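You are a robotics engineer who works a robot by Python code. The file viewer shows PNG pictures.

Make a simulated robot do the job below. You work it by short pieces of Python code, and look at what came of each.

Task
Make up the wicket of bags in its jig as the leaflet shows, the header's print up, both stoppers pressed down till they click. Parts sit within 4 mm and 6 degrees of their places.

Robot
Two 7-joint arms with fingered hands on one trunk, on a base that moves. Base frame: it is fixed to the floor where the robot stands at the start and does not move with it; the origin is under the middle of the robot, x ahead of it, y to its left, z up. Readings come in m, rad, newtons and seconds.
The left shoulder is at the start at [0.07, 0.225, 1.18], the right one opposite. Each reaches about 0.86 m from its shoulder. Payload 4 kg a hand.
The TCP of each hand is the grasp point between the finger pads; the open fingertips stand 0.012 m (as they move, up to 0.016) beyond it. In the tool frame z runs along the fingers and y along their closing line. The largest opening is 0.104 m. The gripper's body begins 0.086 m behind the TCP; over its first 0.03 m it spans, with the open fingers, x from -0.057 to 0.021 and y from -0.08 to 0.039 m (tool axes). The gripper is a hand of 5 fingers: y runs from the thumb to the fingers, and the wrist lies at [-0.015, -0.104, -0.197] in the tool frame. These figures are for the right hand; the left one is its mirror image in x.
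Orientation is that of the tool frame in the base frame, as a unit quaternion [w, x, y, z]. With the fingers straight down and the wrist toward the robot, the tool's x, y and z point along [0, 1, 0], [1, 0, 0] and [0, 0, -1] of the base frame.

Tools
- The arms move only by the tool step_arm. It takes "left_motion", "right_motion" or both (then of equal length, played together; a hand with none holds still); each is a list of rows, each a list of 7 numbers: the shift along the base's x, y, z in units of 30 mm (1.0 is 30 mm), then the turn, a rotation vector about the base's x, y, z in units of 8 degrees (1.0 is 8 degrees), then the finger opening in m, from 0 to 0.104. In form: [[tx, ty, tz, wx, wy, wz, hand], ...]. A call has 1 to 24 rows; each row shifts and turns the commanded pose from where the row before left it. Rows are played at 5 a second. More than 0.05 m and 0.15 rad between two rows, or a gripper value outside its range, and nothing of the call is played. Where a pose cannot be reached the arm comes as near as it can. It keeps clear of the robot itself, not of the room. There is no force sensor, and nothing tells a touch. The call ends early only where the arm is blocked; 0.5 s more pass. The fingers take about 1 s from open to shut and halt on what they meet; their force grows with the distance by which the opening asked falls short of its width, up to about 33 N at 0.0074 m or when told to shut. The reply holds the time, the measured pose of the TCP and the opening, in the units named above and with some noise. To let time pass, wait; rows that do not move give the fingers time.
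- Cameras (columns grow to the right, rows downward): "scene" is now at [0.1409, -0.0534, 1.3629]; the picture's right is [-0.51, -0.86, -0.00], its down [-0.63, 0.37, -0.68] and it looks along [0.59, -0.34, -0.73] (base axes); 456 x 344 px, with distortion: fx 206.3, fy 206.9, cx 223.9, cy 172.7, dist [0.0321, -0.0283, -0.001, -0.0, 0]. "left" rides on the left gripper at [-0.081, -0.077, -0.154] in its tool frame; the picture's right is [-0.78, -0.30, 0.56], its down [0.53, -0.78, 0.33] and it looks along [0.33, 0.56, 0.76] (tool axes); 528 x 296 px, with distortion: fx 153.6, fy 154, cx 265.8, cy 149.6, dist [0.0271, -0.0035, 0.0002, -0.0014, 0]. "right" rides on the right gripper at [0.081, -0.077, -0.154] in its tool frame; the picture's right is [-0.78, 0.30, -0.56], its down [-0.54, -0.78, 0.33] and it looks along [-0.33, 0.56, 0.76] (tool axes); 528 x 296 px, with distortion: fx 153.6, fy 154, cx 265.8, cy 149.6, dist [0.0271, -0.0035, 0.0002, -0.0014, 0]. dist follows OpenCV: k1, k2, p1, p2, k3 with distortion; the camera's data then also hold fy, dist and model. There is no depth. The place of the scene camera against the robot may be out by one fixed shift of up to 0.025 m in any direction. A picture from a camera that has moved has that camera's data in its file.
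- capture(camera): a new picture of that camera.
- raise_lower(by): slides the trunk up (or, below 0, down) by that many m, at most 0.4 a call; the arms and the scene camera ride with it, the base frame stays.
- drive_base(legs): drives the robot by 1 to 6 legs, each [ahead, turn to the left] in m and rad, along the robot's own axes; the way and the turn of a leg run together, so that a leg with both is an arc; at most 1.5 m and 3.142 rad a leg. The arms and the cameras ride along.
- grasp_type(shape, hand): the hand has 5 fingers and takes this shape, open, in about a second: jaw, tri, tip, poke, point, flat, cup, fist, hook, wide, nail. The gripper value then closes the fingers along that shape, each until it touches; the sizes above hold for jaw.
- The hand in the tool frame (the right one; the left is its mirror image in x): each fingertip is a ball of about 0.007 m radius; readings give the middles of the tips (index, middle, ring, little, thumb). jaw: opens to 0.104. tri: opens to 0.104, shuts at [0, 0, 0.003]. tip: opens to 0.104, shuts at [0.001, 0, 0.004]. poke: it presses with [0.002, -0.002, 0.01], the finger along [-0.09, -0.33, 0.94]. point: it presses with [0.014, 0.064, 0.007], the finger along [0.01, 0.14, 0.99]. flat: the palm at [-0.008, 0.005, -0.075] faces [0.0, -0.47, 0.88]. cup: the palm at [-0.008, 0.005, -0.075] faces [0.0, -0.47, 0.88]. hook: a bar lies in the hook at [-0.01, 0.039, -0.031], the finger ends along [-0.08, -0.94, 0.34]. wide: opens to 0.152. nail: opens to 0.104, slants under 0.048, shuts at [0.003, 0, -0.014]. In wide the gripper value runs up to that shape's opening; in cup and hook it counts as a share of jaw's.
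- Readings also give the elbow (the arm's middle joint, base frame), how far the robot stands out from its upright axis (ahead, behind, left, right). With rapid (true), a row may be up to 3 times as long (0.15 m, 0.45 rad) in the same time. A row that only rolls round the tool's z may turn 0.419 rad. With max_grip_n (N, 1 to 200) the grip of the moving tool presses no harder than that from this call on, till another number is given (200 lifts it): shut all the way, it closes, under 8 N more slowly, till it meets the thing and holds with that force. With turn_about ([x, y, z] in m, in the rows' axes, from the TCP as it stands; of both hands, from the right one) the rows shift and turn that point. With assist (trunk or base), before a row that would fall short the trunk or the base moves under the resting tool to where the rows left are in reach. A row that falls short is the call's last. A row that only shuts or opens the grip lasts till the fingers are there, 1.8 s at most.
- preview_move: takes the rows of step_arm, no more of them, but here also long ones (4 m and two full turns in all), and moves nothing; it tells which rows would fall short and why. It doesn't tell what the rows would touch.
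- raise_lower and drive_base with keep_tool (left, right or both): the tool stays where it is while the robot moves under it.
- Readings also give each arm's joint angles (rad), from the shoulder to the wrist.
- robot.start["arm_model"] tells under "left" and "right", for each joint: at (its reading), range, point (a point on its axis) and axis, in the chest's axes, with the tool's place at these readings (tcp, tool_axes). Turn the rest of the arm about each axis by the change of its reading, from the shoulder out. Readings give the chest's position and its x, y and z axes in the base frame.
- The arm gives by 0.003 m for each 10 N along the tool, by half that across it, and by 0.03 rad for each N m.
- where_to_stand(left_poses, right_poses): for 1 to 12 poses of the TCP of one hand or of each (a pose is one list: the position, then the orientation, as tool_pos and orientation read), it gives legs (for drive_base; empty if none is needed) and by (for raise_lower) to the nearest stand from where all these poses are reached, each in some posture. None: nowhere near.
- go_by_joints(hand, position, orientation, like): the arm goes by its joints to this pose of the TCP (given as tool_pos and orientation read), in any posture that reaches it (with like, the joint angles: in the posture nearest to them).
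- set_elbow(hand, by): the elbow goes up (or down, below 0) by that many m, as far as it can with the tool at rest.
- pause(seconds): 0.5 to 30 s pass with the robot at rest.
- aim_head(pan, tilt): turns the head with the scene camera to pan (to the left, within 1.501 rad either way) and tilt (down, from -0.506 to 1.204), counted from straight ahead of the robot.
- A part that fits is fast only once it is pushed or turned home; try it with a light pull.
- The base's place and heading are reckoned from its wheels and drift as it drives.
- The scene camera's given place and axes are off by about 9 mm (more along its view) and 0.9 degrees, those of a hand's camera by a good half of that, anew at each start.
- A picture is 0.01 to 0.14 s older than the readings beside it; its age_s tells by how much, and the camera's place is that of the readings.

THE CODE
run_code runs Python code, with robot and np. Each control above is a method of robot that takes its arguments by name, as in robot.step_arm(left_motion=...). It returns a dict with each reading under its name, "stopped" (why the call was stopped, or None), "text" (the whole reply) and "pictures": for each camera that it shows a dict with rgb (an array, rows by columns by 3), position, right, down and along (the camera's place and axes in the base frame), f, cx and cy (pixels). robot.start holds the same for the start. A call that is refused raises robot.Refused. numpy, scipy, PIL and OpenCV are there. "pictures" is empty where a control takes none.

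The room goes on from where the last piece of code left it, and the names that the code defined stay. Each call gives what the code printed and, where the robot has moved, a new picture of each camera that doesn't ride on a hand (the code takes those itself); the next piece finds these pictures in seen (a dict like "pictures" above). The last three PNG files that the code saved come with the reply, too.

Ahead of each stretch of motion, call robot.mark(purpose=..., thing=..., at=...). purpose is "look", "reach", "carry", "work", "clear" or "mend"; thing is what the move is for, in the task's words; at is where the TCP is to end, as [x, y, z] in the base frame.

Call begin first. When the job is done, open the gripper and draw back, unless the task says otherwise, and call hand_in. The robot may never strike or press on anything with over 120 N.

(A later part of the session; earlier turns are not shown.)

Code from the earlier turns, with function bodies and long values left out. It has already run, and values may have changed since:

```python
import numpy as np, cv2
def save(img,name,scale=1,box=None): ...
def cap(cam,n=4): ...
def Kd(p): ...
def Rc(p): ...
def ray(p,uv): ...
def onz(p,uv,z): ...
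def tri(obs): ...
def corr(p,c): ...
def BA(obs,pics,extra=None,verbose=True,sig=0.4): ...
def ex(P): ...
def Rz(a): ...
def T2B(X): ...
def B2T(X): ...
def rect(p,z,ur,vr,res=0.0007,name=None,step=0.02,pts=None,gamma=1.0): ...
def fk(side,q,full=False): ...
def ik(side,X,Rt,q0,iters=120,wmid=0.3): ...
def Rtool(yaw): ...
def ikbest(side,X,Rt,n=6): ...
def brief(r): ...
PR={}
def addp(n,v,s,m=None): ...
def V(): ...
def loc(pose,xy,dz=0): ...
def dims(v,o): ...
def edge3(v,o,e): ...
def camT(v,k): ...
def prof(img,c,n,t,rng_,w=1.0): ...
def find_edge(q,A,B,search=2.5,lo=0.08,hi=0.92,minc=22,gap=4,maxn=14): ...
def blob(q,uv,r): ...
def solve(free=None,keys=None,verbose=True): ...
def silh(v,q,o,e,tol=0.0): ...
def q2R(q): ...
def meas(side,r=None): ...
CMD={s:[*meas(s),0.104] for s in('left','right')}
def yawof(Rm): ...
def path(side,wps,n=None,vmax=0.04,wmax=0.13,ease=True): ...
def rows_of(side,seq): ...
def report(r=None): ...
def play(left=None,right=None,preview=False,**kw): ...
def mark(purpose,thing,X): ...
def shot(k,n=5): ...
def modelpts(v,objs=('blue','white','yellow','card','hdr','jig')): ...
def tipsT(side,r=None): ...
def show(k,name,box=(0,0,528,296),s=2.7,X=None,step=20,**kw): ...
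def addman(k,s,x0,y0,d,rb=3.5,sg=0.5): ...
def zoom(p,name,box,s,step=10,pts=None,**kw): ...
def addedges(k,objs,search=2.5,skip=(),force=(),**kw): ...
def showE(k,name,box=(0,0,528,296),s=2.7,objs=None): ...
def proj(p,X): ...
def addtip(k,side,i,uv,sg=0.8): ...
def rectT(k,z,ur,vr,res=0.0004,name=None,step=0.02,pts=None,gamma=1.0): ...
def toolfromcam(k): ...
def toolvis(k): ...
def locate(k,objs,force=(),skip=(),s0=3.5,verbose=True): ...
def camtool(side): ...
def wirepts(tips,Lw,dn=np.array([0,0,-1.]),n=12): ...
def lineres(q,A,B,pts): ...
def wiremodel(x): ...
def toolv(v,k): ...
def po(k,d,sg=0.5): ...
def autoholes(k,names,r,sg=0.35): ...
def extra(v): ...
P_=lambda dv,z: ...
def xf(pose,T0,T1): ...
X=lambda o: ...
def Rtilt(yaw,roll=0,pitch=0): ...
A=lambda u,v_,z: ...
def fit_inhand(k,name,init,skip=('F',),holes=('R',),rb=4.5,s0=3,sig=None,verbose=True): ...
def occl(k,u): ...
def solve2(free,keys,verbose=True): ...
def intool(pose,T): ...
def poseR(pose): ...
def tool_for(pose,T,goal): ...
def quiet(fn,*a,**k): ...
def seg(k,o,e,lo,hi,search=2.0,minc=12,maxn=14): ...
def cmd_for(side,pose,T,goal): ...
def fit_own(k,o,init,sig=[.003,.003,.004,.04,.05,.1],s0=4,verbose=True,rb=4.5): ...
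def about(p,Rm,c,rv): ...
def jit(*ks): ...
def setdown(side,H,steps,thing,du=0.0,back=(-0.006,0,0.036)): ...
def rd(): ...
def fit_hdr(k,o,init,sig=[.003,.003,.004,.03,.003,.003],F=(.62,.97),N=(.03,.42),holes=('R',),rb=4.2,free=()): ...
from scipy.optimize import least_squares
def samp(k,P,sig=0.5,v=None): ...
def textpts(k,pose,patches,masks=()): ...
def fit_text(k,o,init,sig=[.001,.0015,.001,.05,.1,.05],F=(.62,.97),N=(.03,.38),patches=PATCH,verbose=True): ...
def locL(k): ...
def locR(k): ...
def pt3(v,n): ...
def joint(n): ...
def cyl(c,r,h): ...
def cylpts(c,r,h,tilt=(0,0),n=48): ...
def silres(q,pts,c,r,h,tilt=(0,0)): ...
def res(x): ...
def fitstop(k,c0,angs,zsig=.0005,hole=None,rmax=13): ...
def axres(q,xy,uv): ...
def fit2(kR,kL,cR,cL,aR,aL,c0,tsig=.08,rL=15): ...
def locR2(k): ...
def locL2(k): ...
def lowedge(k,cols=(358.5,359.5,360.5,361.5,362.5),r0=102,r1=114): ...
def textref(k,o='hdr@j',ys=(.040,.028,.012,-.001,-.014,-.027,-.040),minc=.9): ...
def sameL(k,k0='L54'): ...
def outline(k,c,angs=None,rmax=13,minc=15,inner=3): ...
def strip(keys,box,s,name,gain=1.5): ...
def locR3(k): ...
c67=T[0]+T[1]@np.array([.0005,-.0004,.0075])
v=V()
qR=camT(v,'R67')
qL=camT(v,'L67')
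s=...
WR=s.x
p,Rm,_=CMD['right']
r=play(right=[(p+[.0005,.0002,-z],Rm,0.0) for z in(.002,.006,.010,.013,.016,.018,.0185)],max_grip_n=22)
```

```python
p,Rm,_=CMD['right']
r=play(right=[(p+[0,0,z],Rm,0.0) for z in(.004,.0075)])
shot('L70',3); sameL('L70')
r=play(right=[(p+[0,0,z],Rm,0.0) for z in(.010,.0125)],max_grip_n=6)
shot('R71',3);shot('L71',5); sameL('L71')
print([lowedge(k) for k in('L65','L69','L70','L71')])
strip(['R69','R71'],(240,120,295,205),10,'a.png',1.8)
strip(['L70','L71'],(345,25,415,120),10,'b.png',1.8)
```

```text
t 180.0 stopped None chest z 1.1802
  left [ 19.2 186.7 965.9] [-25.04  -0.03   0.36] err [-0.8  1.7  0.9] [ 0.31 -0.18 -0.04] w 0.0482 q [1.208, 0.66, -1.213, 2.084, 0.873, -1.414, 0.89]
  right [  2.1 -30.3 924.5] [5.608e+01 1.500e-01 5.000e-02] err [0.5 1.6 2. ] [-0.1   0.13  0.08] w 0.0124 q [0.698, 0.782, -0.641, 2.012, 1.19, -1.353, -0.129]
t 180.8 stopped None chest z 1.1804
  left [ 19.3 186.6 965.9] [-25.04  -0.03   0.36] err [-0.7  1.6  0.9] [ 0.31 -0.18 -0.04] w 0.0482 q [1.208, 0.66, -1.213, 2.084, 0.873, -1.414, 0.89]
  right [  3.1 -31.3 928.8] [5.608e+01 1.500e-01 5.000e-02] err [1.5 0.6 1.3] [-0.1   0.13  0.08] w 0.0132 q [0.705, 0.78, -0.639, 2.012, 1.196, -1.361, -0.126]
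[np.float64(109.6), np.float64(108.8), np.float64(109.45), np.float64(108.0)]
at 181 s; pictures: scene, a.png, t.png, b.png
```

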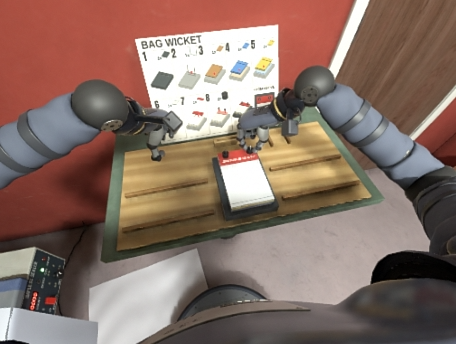

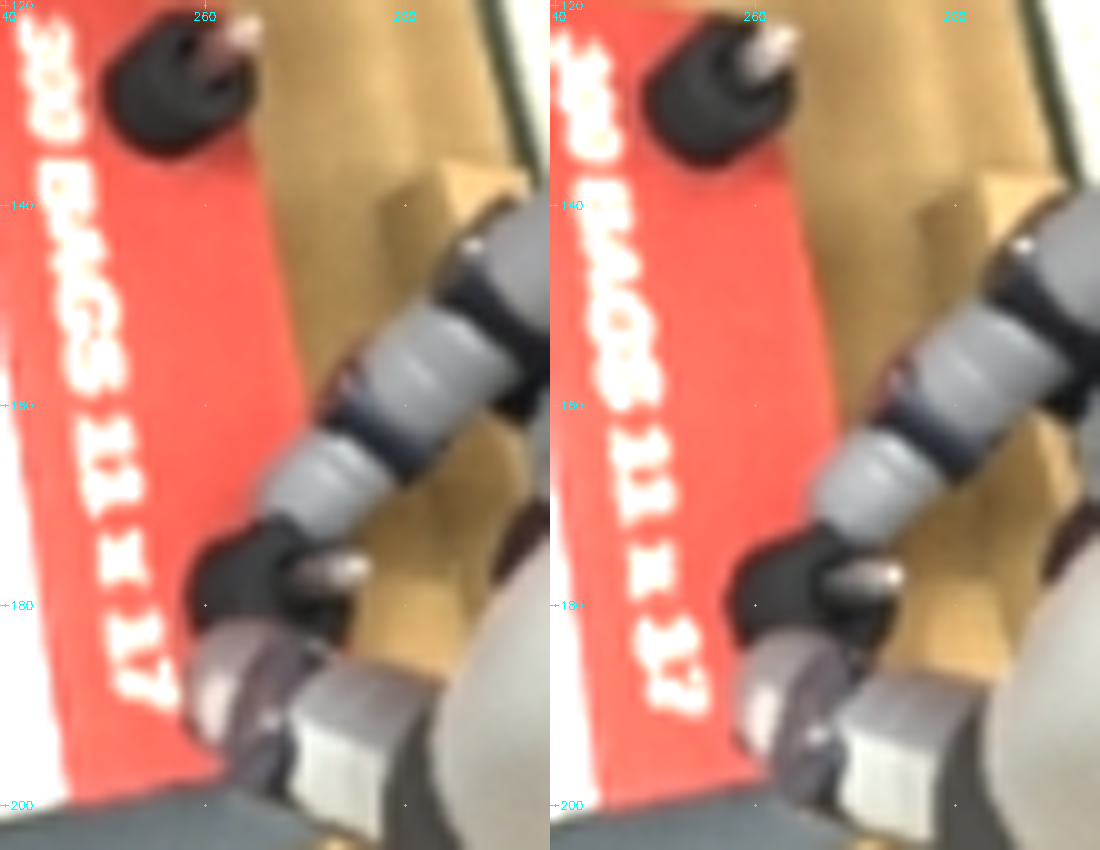

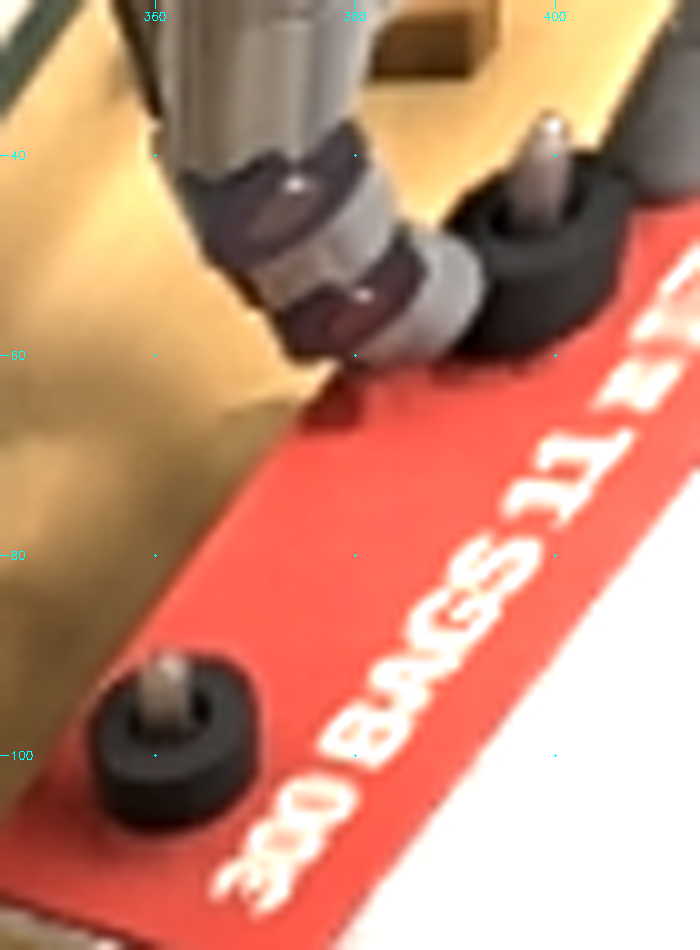

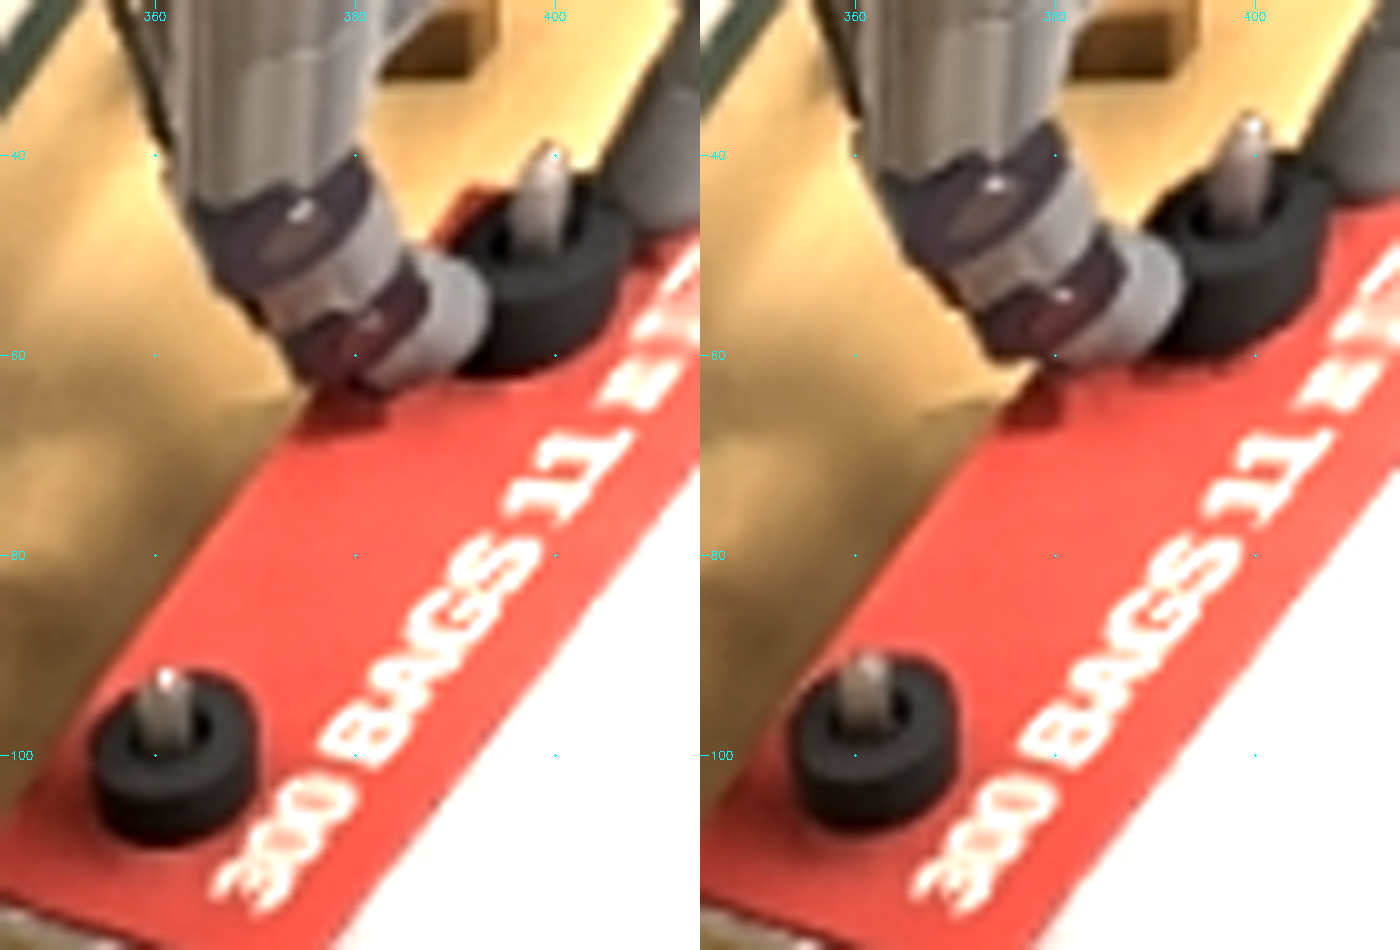

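```python
p,Rm,_=CMD['right']
r=play(right=[(p+[.0006,0,-z],Rm,0.0) for z in(.003,.006,.008)],max_grip_n=12)
shot('L72',3); sameL('L72'); print(lowedge('L72'))
mark('clear','stopper',A(.01,-.17,1.0))
p,Rm,_=CMD['right']
r=play(right=[(p+[0,0,.001],Rm,0.030),(p+[0,0,.010],Rm,0.032)],max_grip_n=200)
seq=path('right',[(A(.0025,-.033,.958),None,0.036),(A(.004,-.08,.988),None,0.055),(A(.01,-.17,1.0),None,0.08)],vmax=0.035)
print(len(seq),[np.round(s[0]*1000).tolist() for s in seq])
r=play(right=seq)
shot('R73');shot('L73');shot('S73'); sameL('L73'); print(lowedge('L73'))
show('L73','a.png',(270,0,528,230),5,X=[],gain=1.2)
show('R73','b.png',(40,0,340,200),4.5,X=[],gain=1.2)
show('S73','c.png',(190,100,300,230),9,X=[])
```

```text
t 181.8 stopped None chest z 1.1798
  left [ 16.4 186.6 964.6] [-25.04  -0.13   0.32] err [-3.6  1.6 -0.4] [ 0.23 -0.26 -0.04] w 0.0482 q [1.208, 0.66, -1.213, 2.084, 0.873, -1.412, 0.89]
  right [  2.6 -32.2 923.9] [ 5.618e+01  1.000e-01 -5.000e-02] err [ 0.4 -0.3  4.4] [-0.11  0.02  0.18] w 0.0128 q [0.696, 0.78, -0.641, 2.007, 1.189, -1.347, -0.134]
109.26
t 182.7 stopped None chest z 1.1796
  left [ 16.9 186.7 964.4] [-25.04  -0.03   0.36] err [-3.1  1.7 -0.6] [ 0.31 -0.18 -0.04] w 0.0482 q [1.208, 0.66, -1.213, 2.084, 0.873, -1.414, 0.89]
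  right [  3.6 -30.2 930.7] [56.23  0.26  0.  ] err [1.4 1.7 1.2] [-0.21  0.14  0.23] w 0.0234 q [0.712, 0.778, -0.637, 2.012, 1.199, -1.367, -0.122]
7 [[2.0, -32.0, 946.0], [3.0, -39.0, 969.0], [4.0, -69.0, 985.0], [5.0, -97.0, 992.0], [7.0, -125.0, 997.0], [9.0, -154.0, 1000.0], [10.0, -170.0, 1000.0]]
t 184.7 stopped None chest z 1.1799
  left [ 18.9 185.5 964.4] [-25.04  -0.03   0.36] err [-1.1  0.5 -0.6] [ 0.31 -0.18 -0.04] w 0.0482 q [1.208, 0.661, -1.213, 2.084, 0.873, -1.412, 0.89]
  right [   9.9 -170.1  999.4] [56.34  0.21 -0.1 ] err [-0.1 -0.1 -0.6] [-0.23  0.03  0.34] w 0.0811 q [0.726, 1.04, -0.4, 1.866, 1.555, -1.457, -0.419]
109.36
at 185 s; pictures: scene, a.png, b.png, c.png
```

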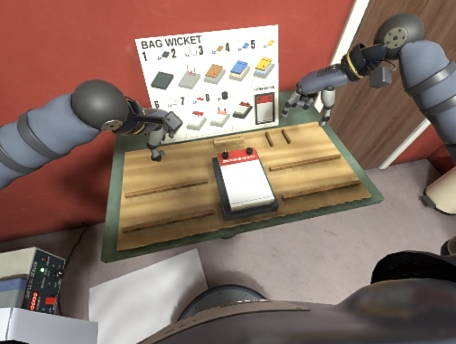

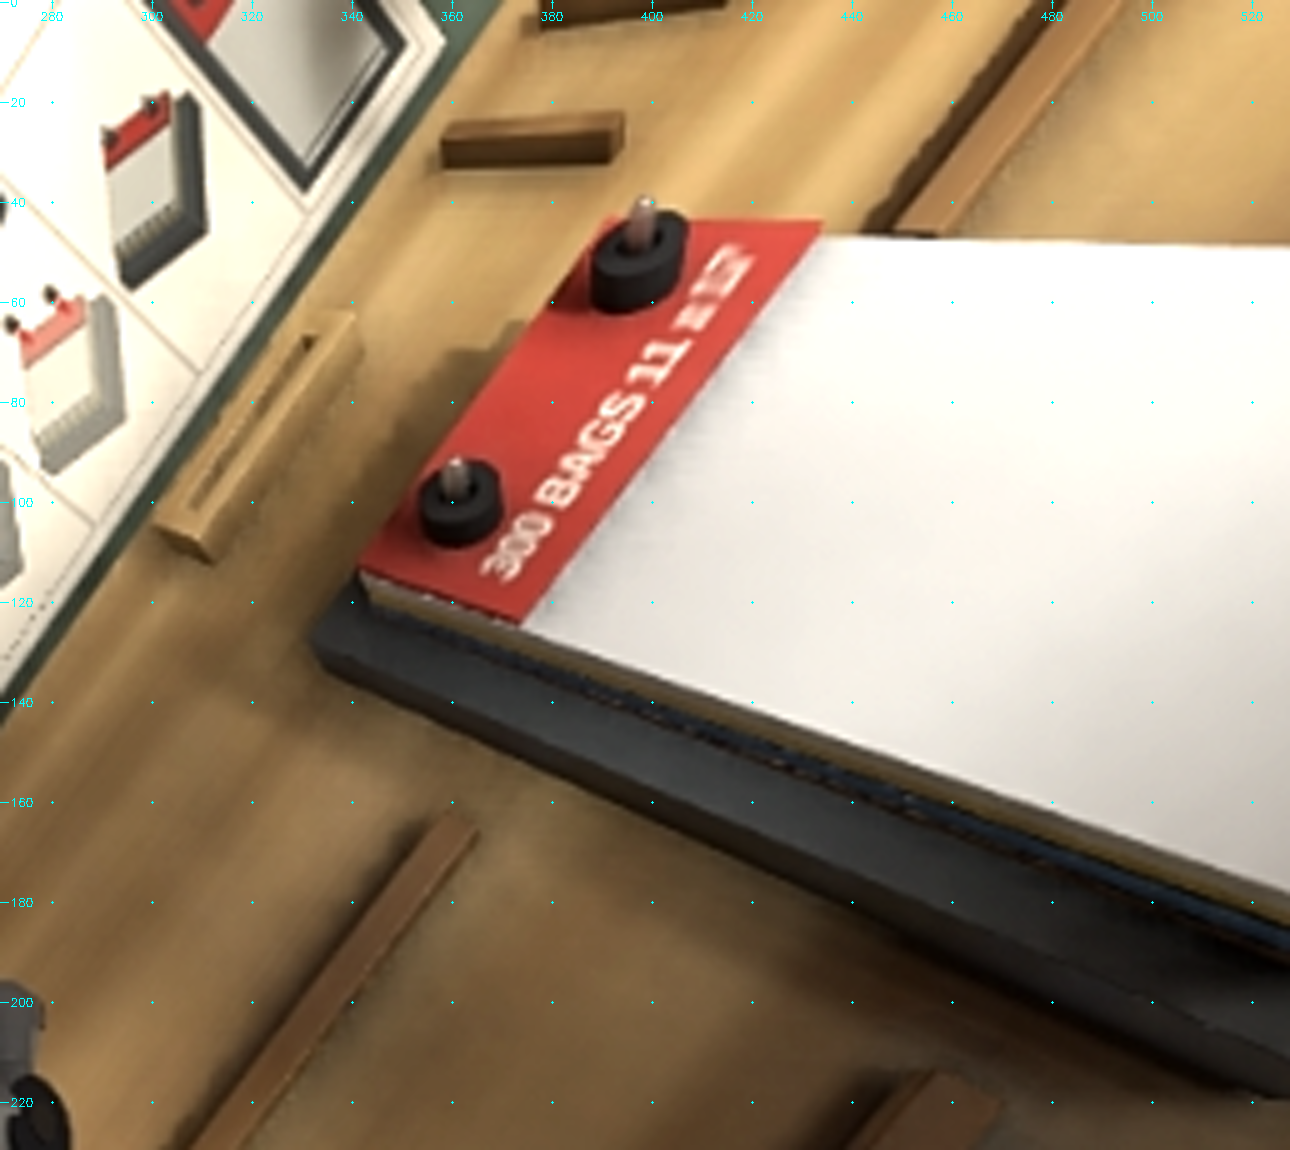

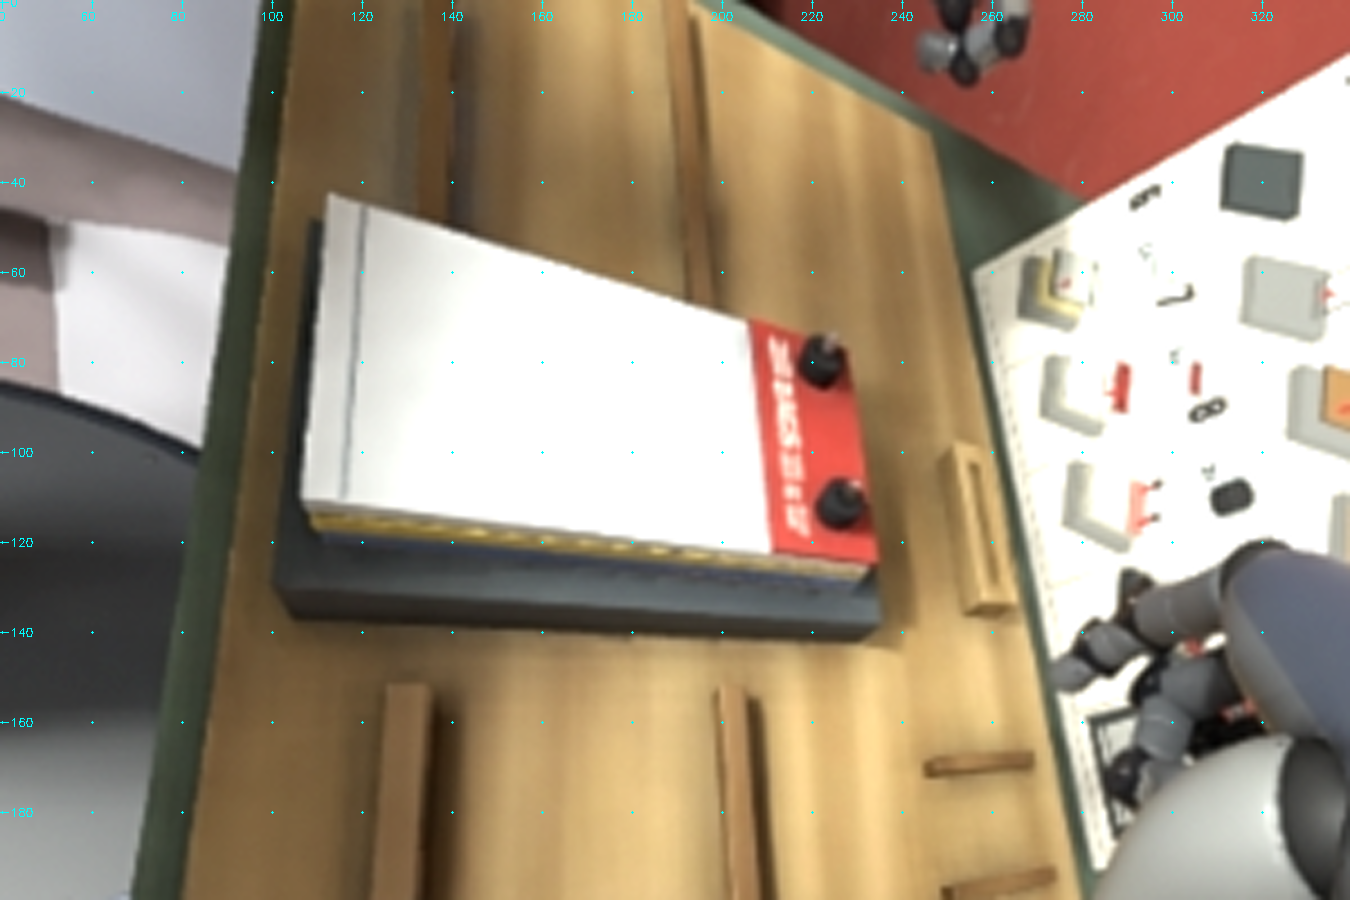

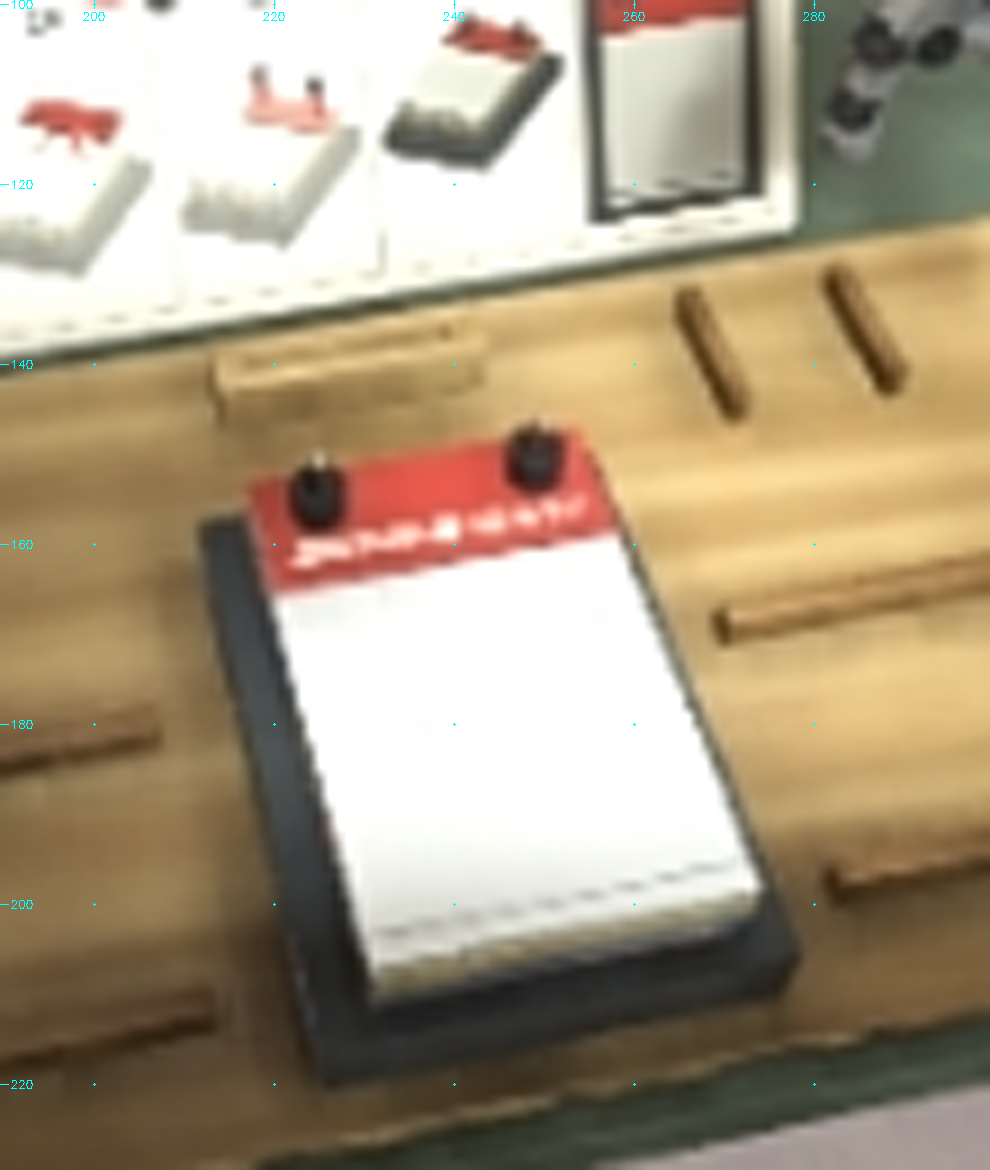

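```python
addp('white@j',[.002,.003,.9055,.005],[.003,.004,.001,.04])
addp('hdr@k',V()['hdr@j'],[.003,.003,.001,.04,.01,.01])
addp('jR73',np.zeros(6),[.0015]*3+[.002]*3); PR['jL73'][2][:]=[.0015]*3+[.002]*3; jit('S73')
for it in range(3):
    s_=2.5 if it==0 else 1.25
    seg('R73','jig','R',.05,.95,min(s_,1.5)); seg('R73','jig','N',.05,.95,s_)
    seg('R73','white@j','N',.05,.95,s_); seg('R73','white@j','L',.05,.7,s_); seg('R73','white@j','R',.3,.95,min(s_,1.25))
    seg('L73','jig','L',.05,.95,min(s_,1.5)); seg('L73','jig','F',.02,.1,s_,maxn=3); seg('L73','white@j','L',.05,.7,min(s_,1.5)); seg('L73','white@j','R',.3,.95,s_)
    for k in('L73','R73'): textref(k,'hdr@k',minc=.85); seg(k,'hdr@k','F',.3,.7,s_); seg(k,'hdr@k','L',.1,.6,min(s_,1.25))
    solve2(['white@j','hdr@k','jR73','jL73'],['R73','L73'],it==2)
v=V(); print('jig',v['jig'])
showE('R73','a.png',(90,30,250,150),8)
strip(['L54','L65','L73'],(345,30,415,118),6,'b.png',1.5)
show('R73','c.png',(95,100,245,145),9,X=[],gain=1.4)
```

```text
R73 jigR:-0.0/0.2 jigN:-0.1/0.1 white@jN:0.0/0.1 white@jL:-0.0/0.1 white@jR:0.1/0.1 hdr@kF:0.0/0.0 hdr@kL:0.3/0.1 hdr@k#-0.0155,0.04:(0.1,0.0) hdr@k#-0.0155,0.028:(0.0,0.1) hdr@k#-0.0155,0.012:(-0.1,0.1) hdr@k#-0.0155,-0.001:(-0.1,-0.0)
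L73 jigL:-0.1/0.2 jigF:-0.8/0.0 white@jL:0.1/0.0 white@jR:0.1/0.1 hdr@kF:-0.0/0.1 hdr@kL:-0.2/0.1 hdr@k#-0.0155,0.04:(0.0,-0.0) hdr@k#-0.0155,0.028:(-0.1,0.0) hdr@k#-0.0155,0.012:(0.0,0.0) hdr@k#-0.0155,-0.001:(-0.0,0.1) hdr@k#-0.0155,-0.014:(0.0,0.0) hdr@k#-0.0155,-0.027:(-0.1,0.0) hdr@k#-0.0155,-0.04:(0.0,-0.2)
white@j [  1.2   3.1 905.2   8.1] +- [0.2 0.4 0.5 3.1]
hdr@k [1.600e+00 2.200e+00 9.097e+02 4.700e+00 4.000e-01 3.200e+00] +- [0.5 0.3 0.5 3.  4.8 7.9]
cost 14.6 n 178
jig [0.00197939 0.00254663 0.87757353 0.00279186]
at 185 s; pictures: t.png, b.png, c.png
```

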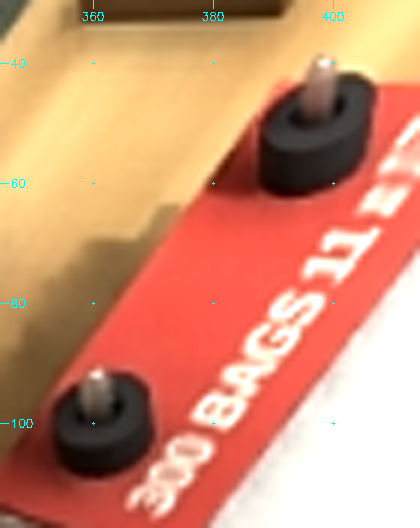

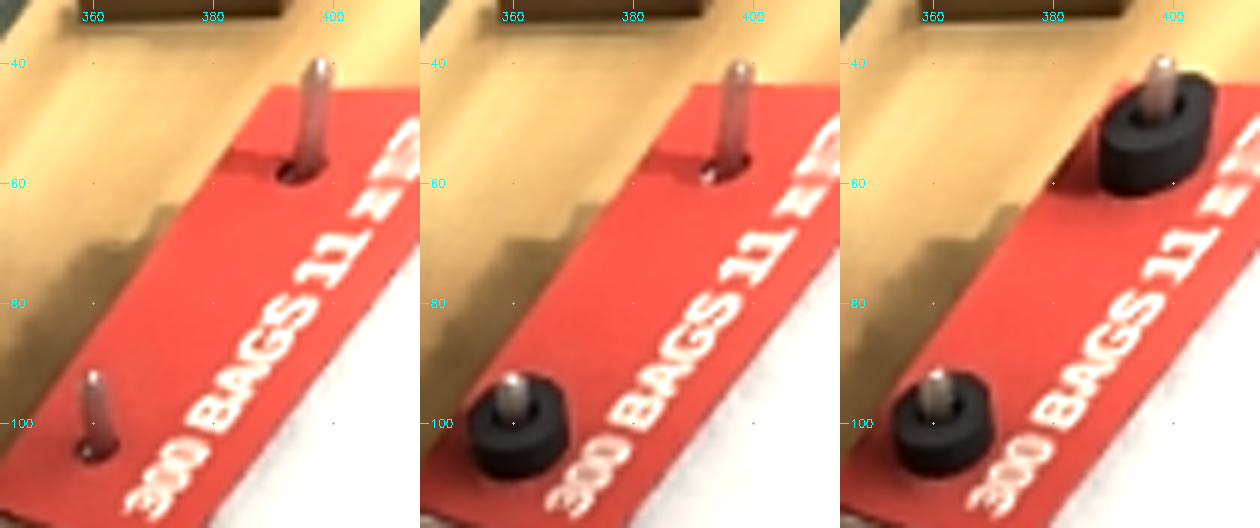

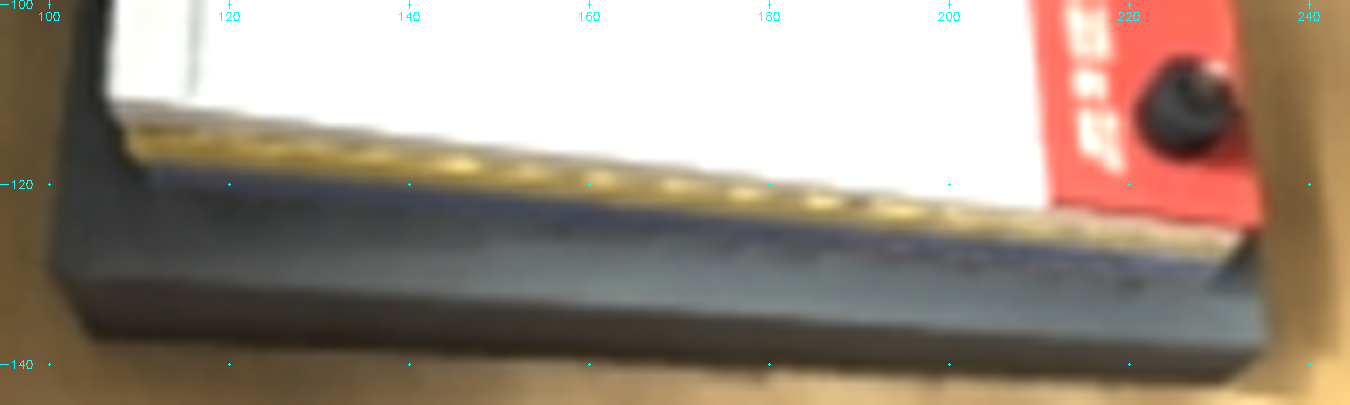

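Request:
hand_in()

```text
Handed in.
```

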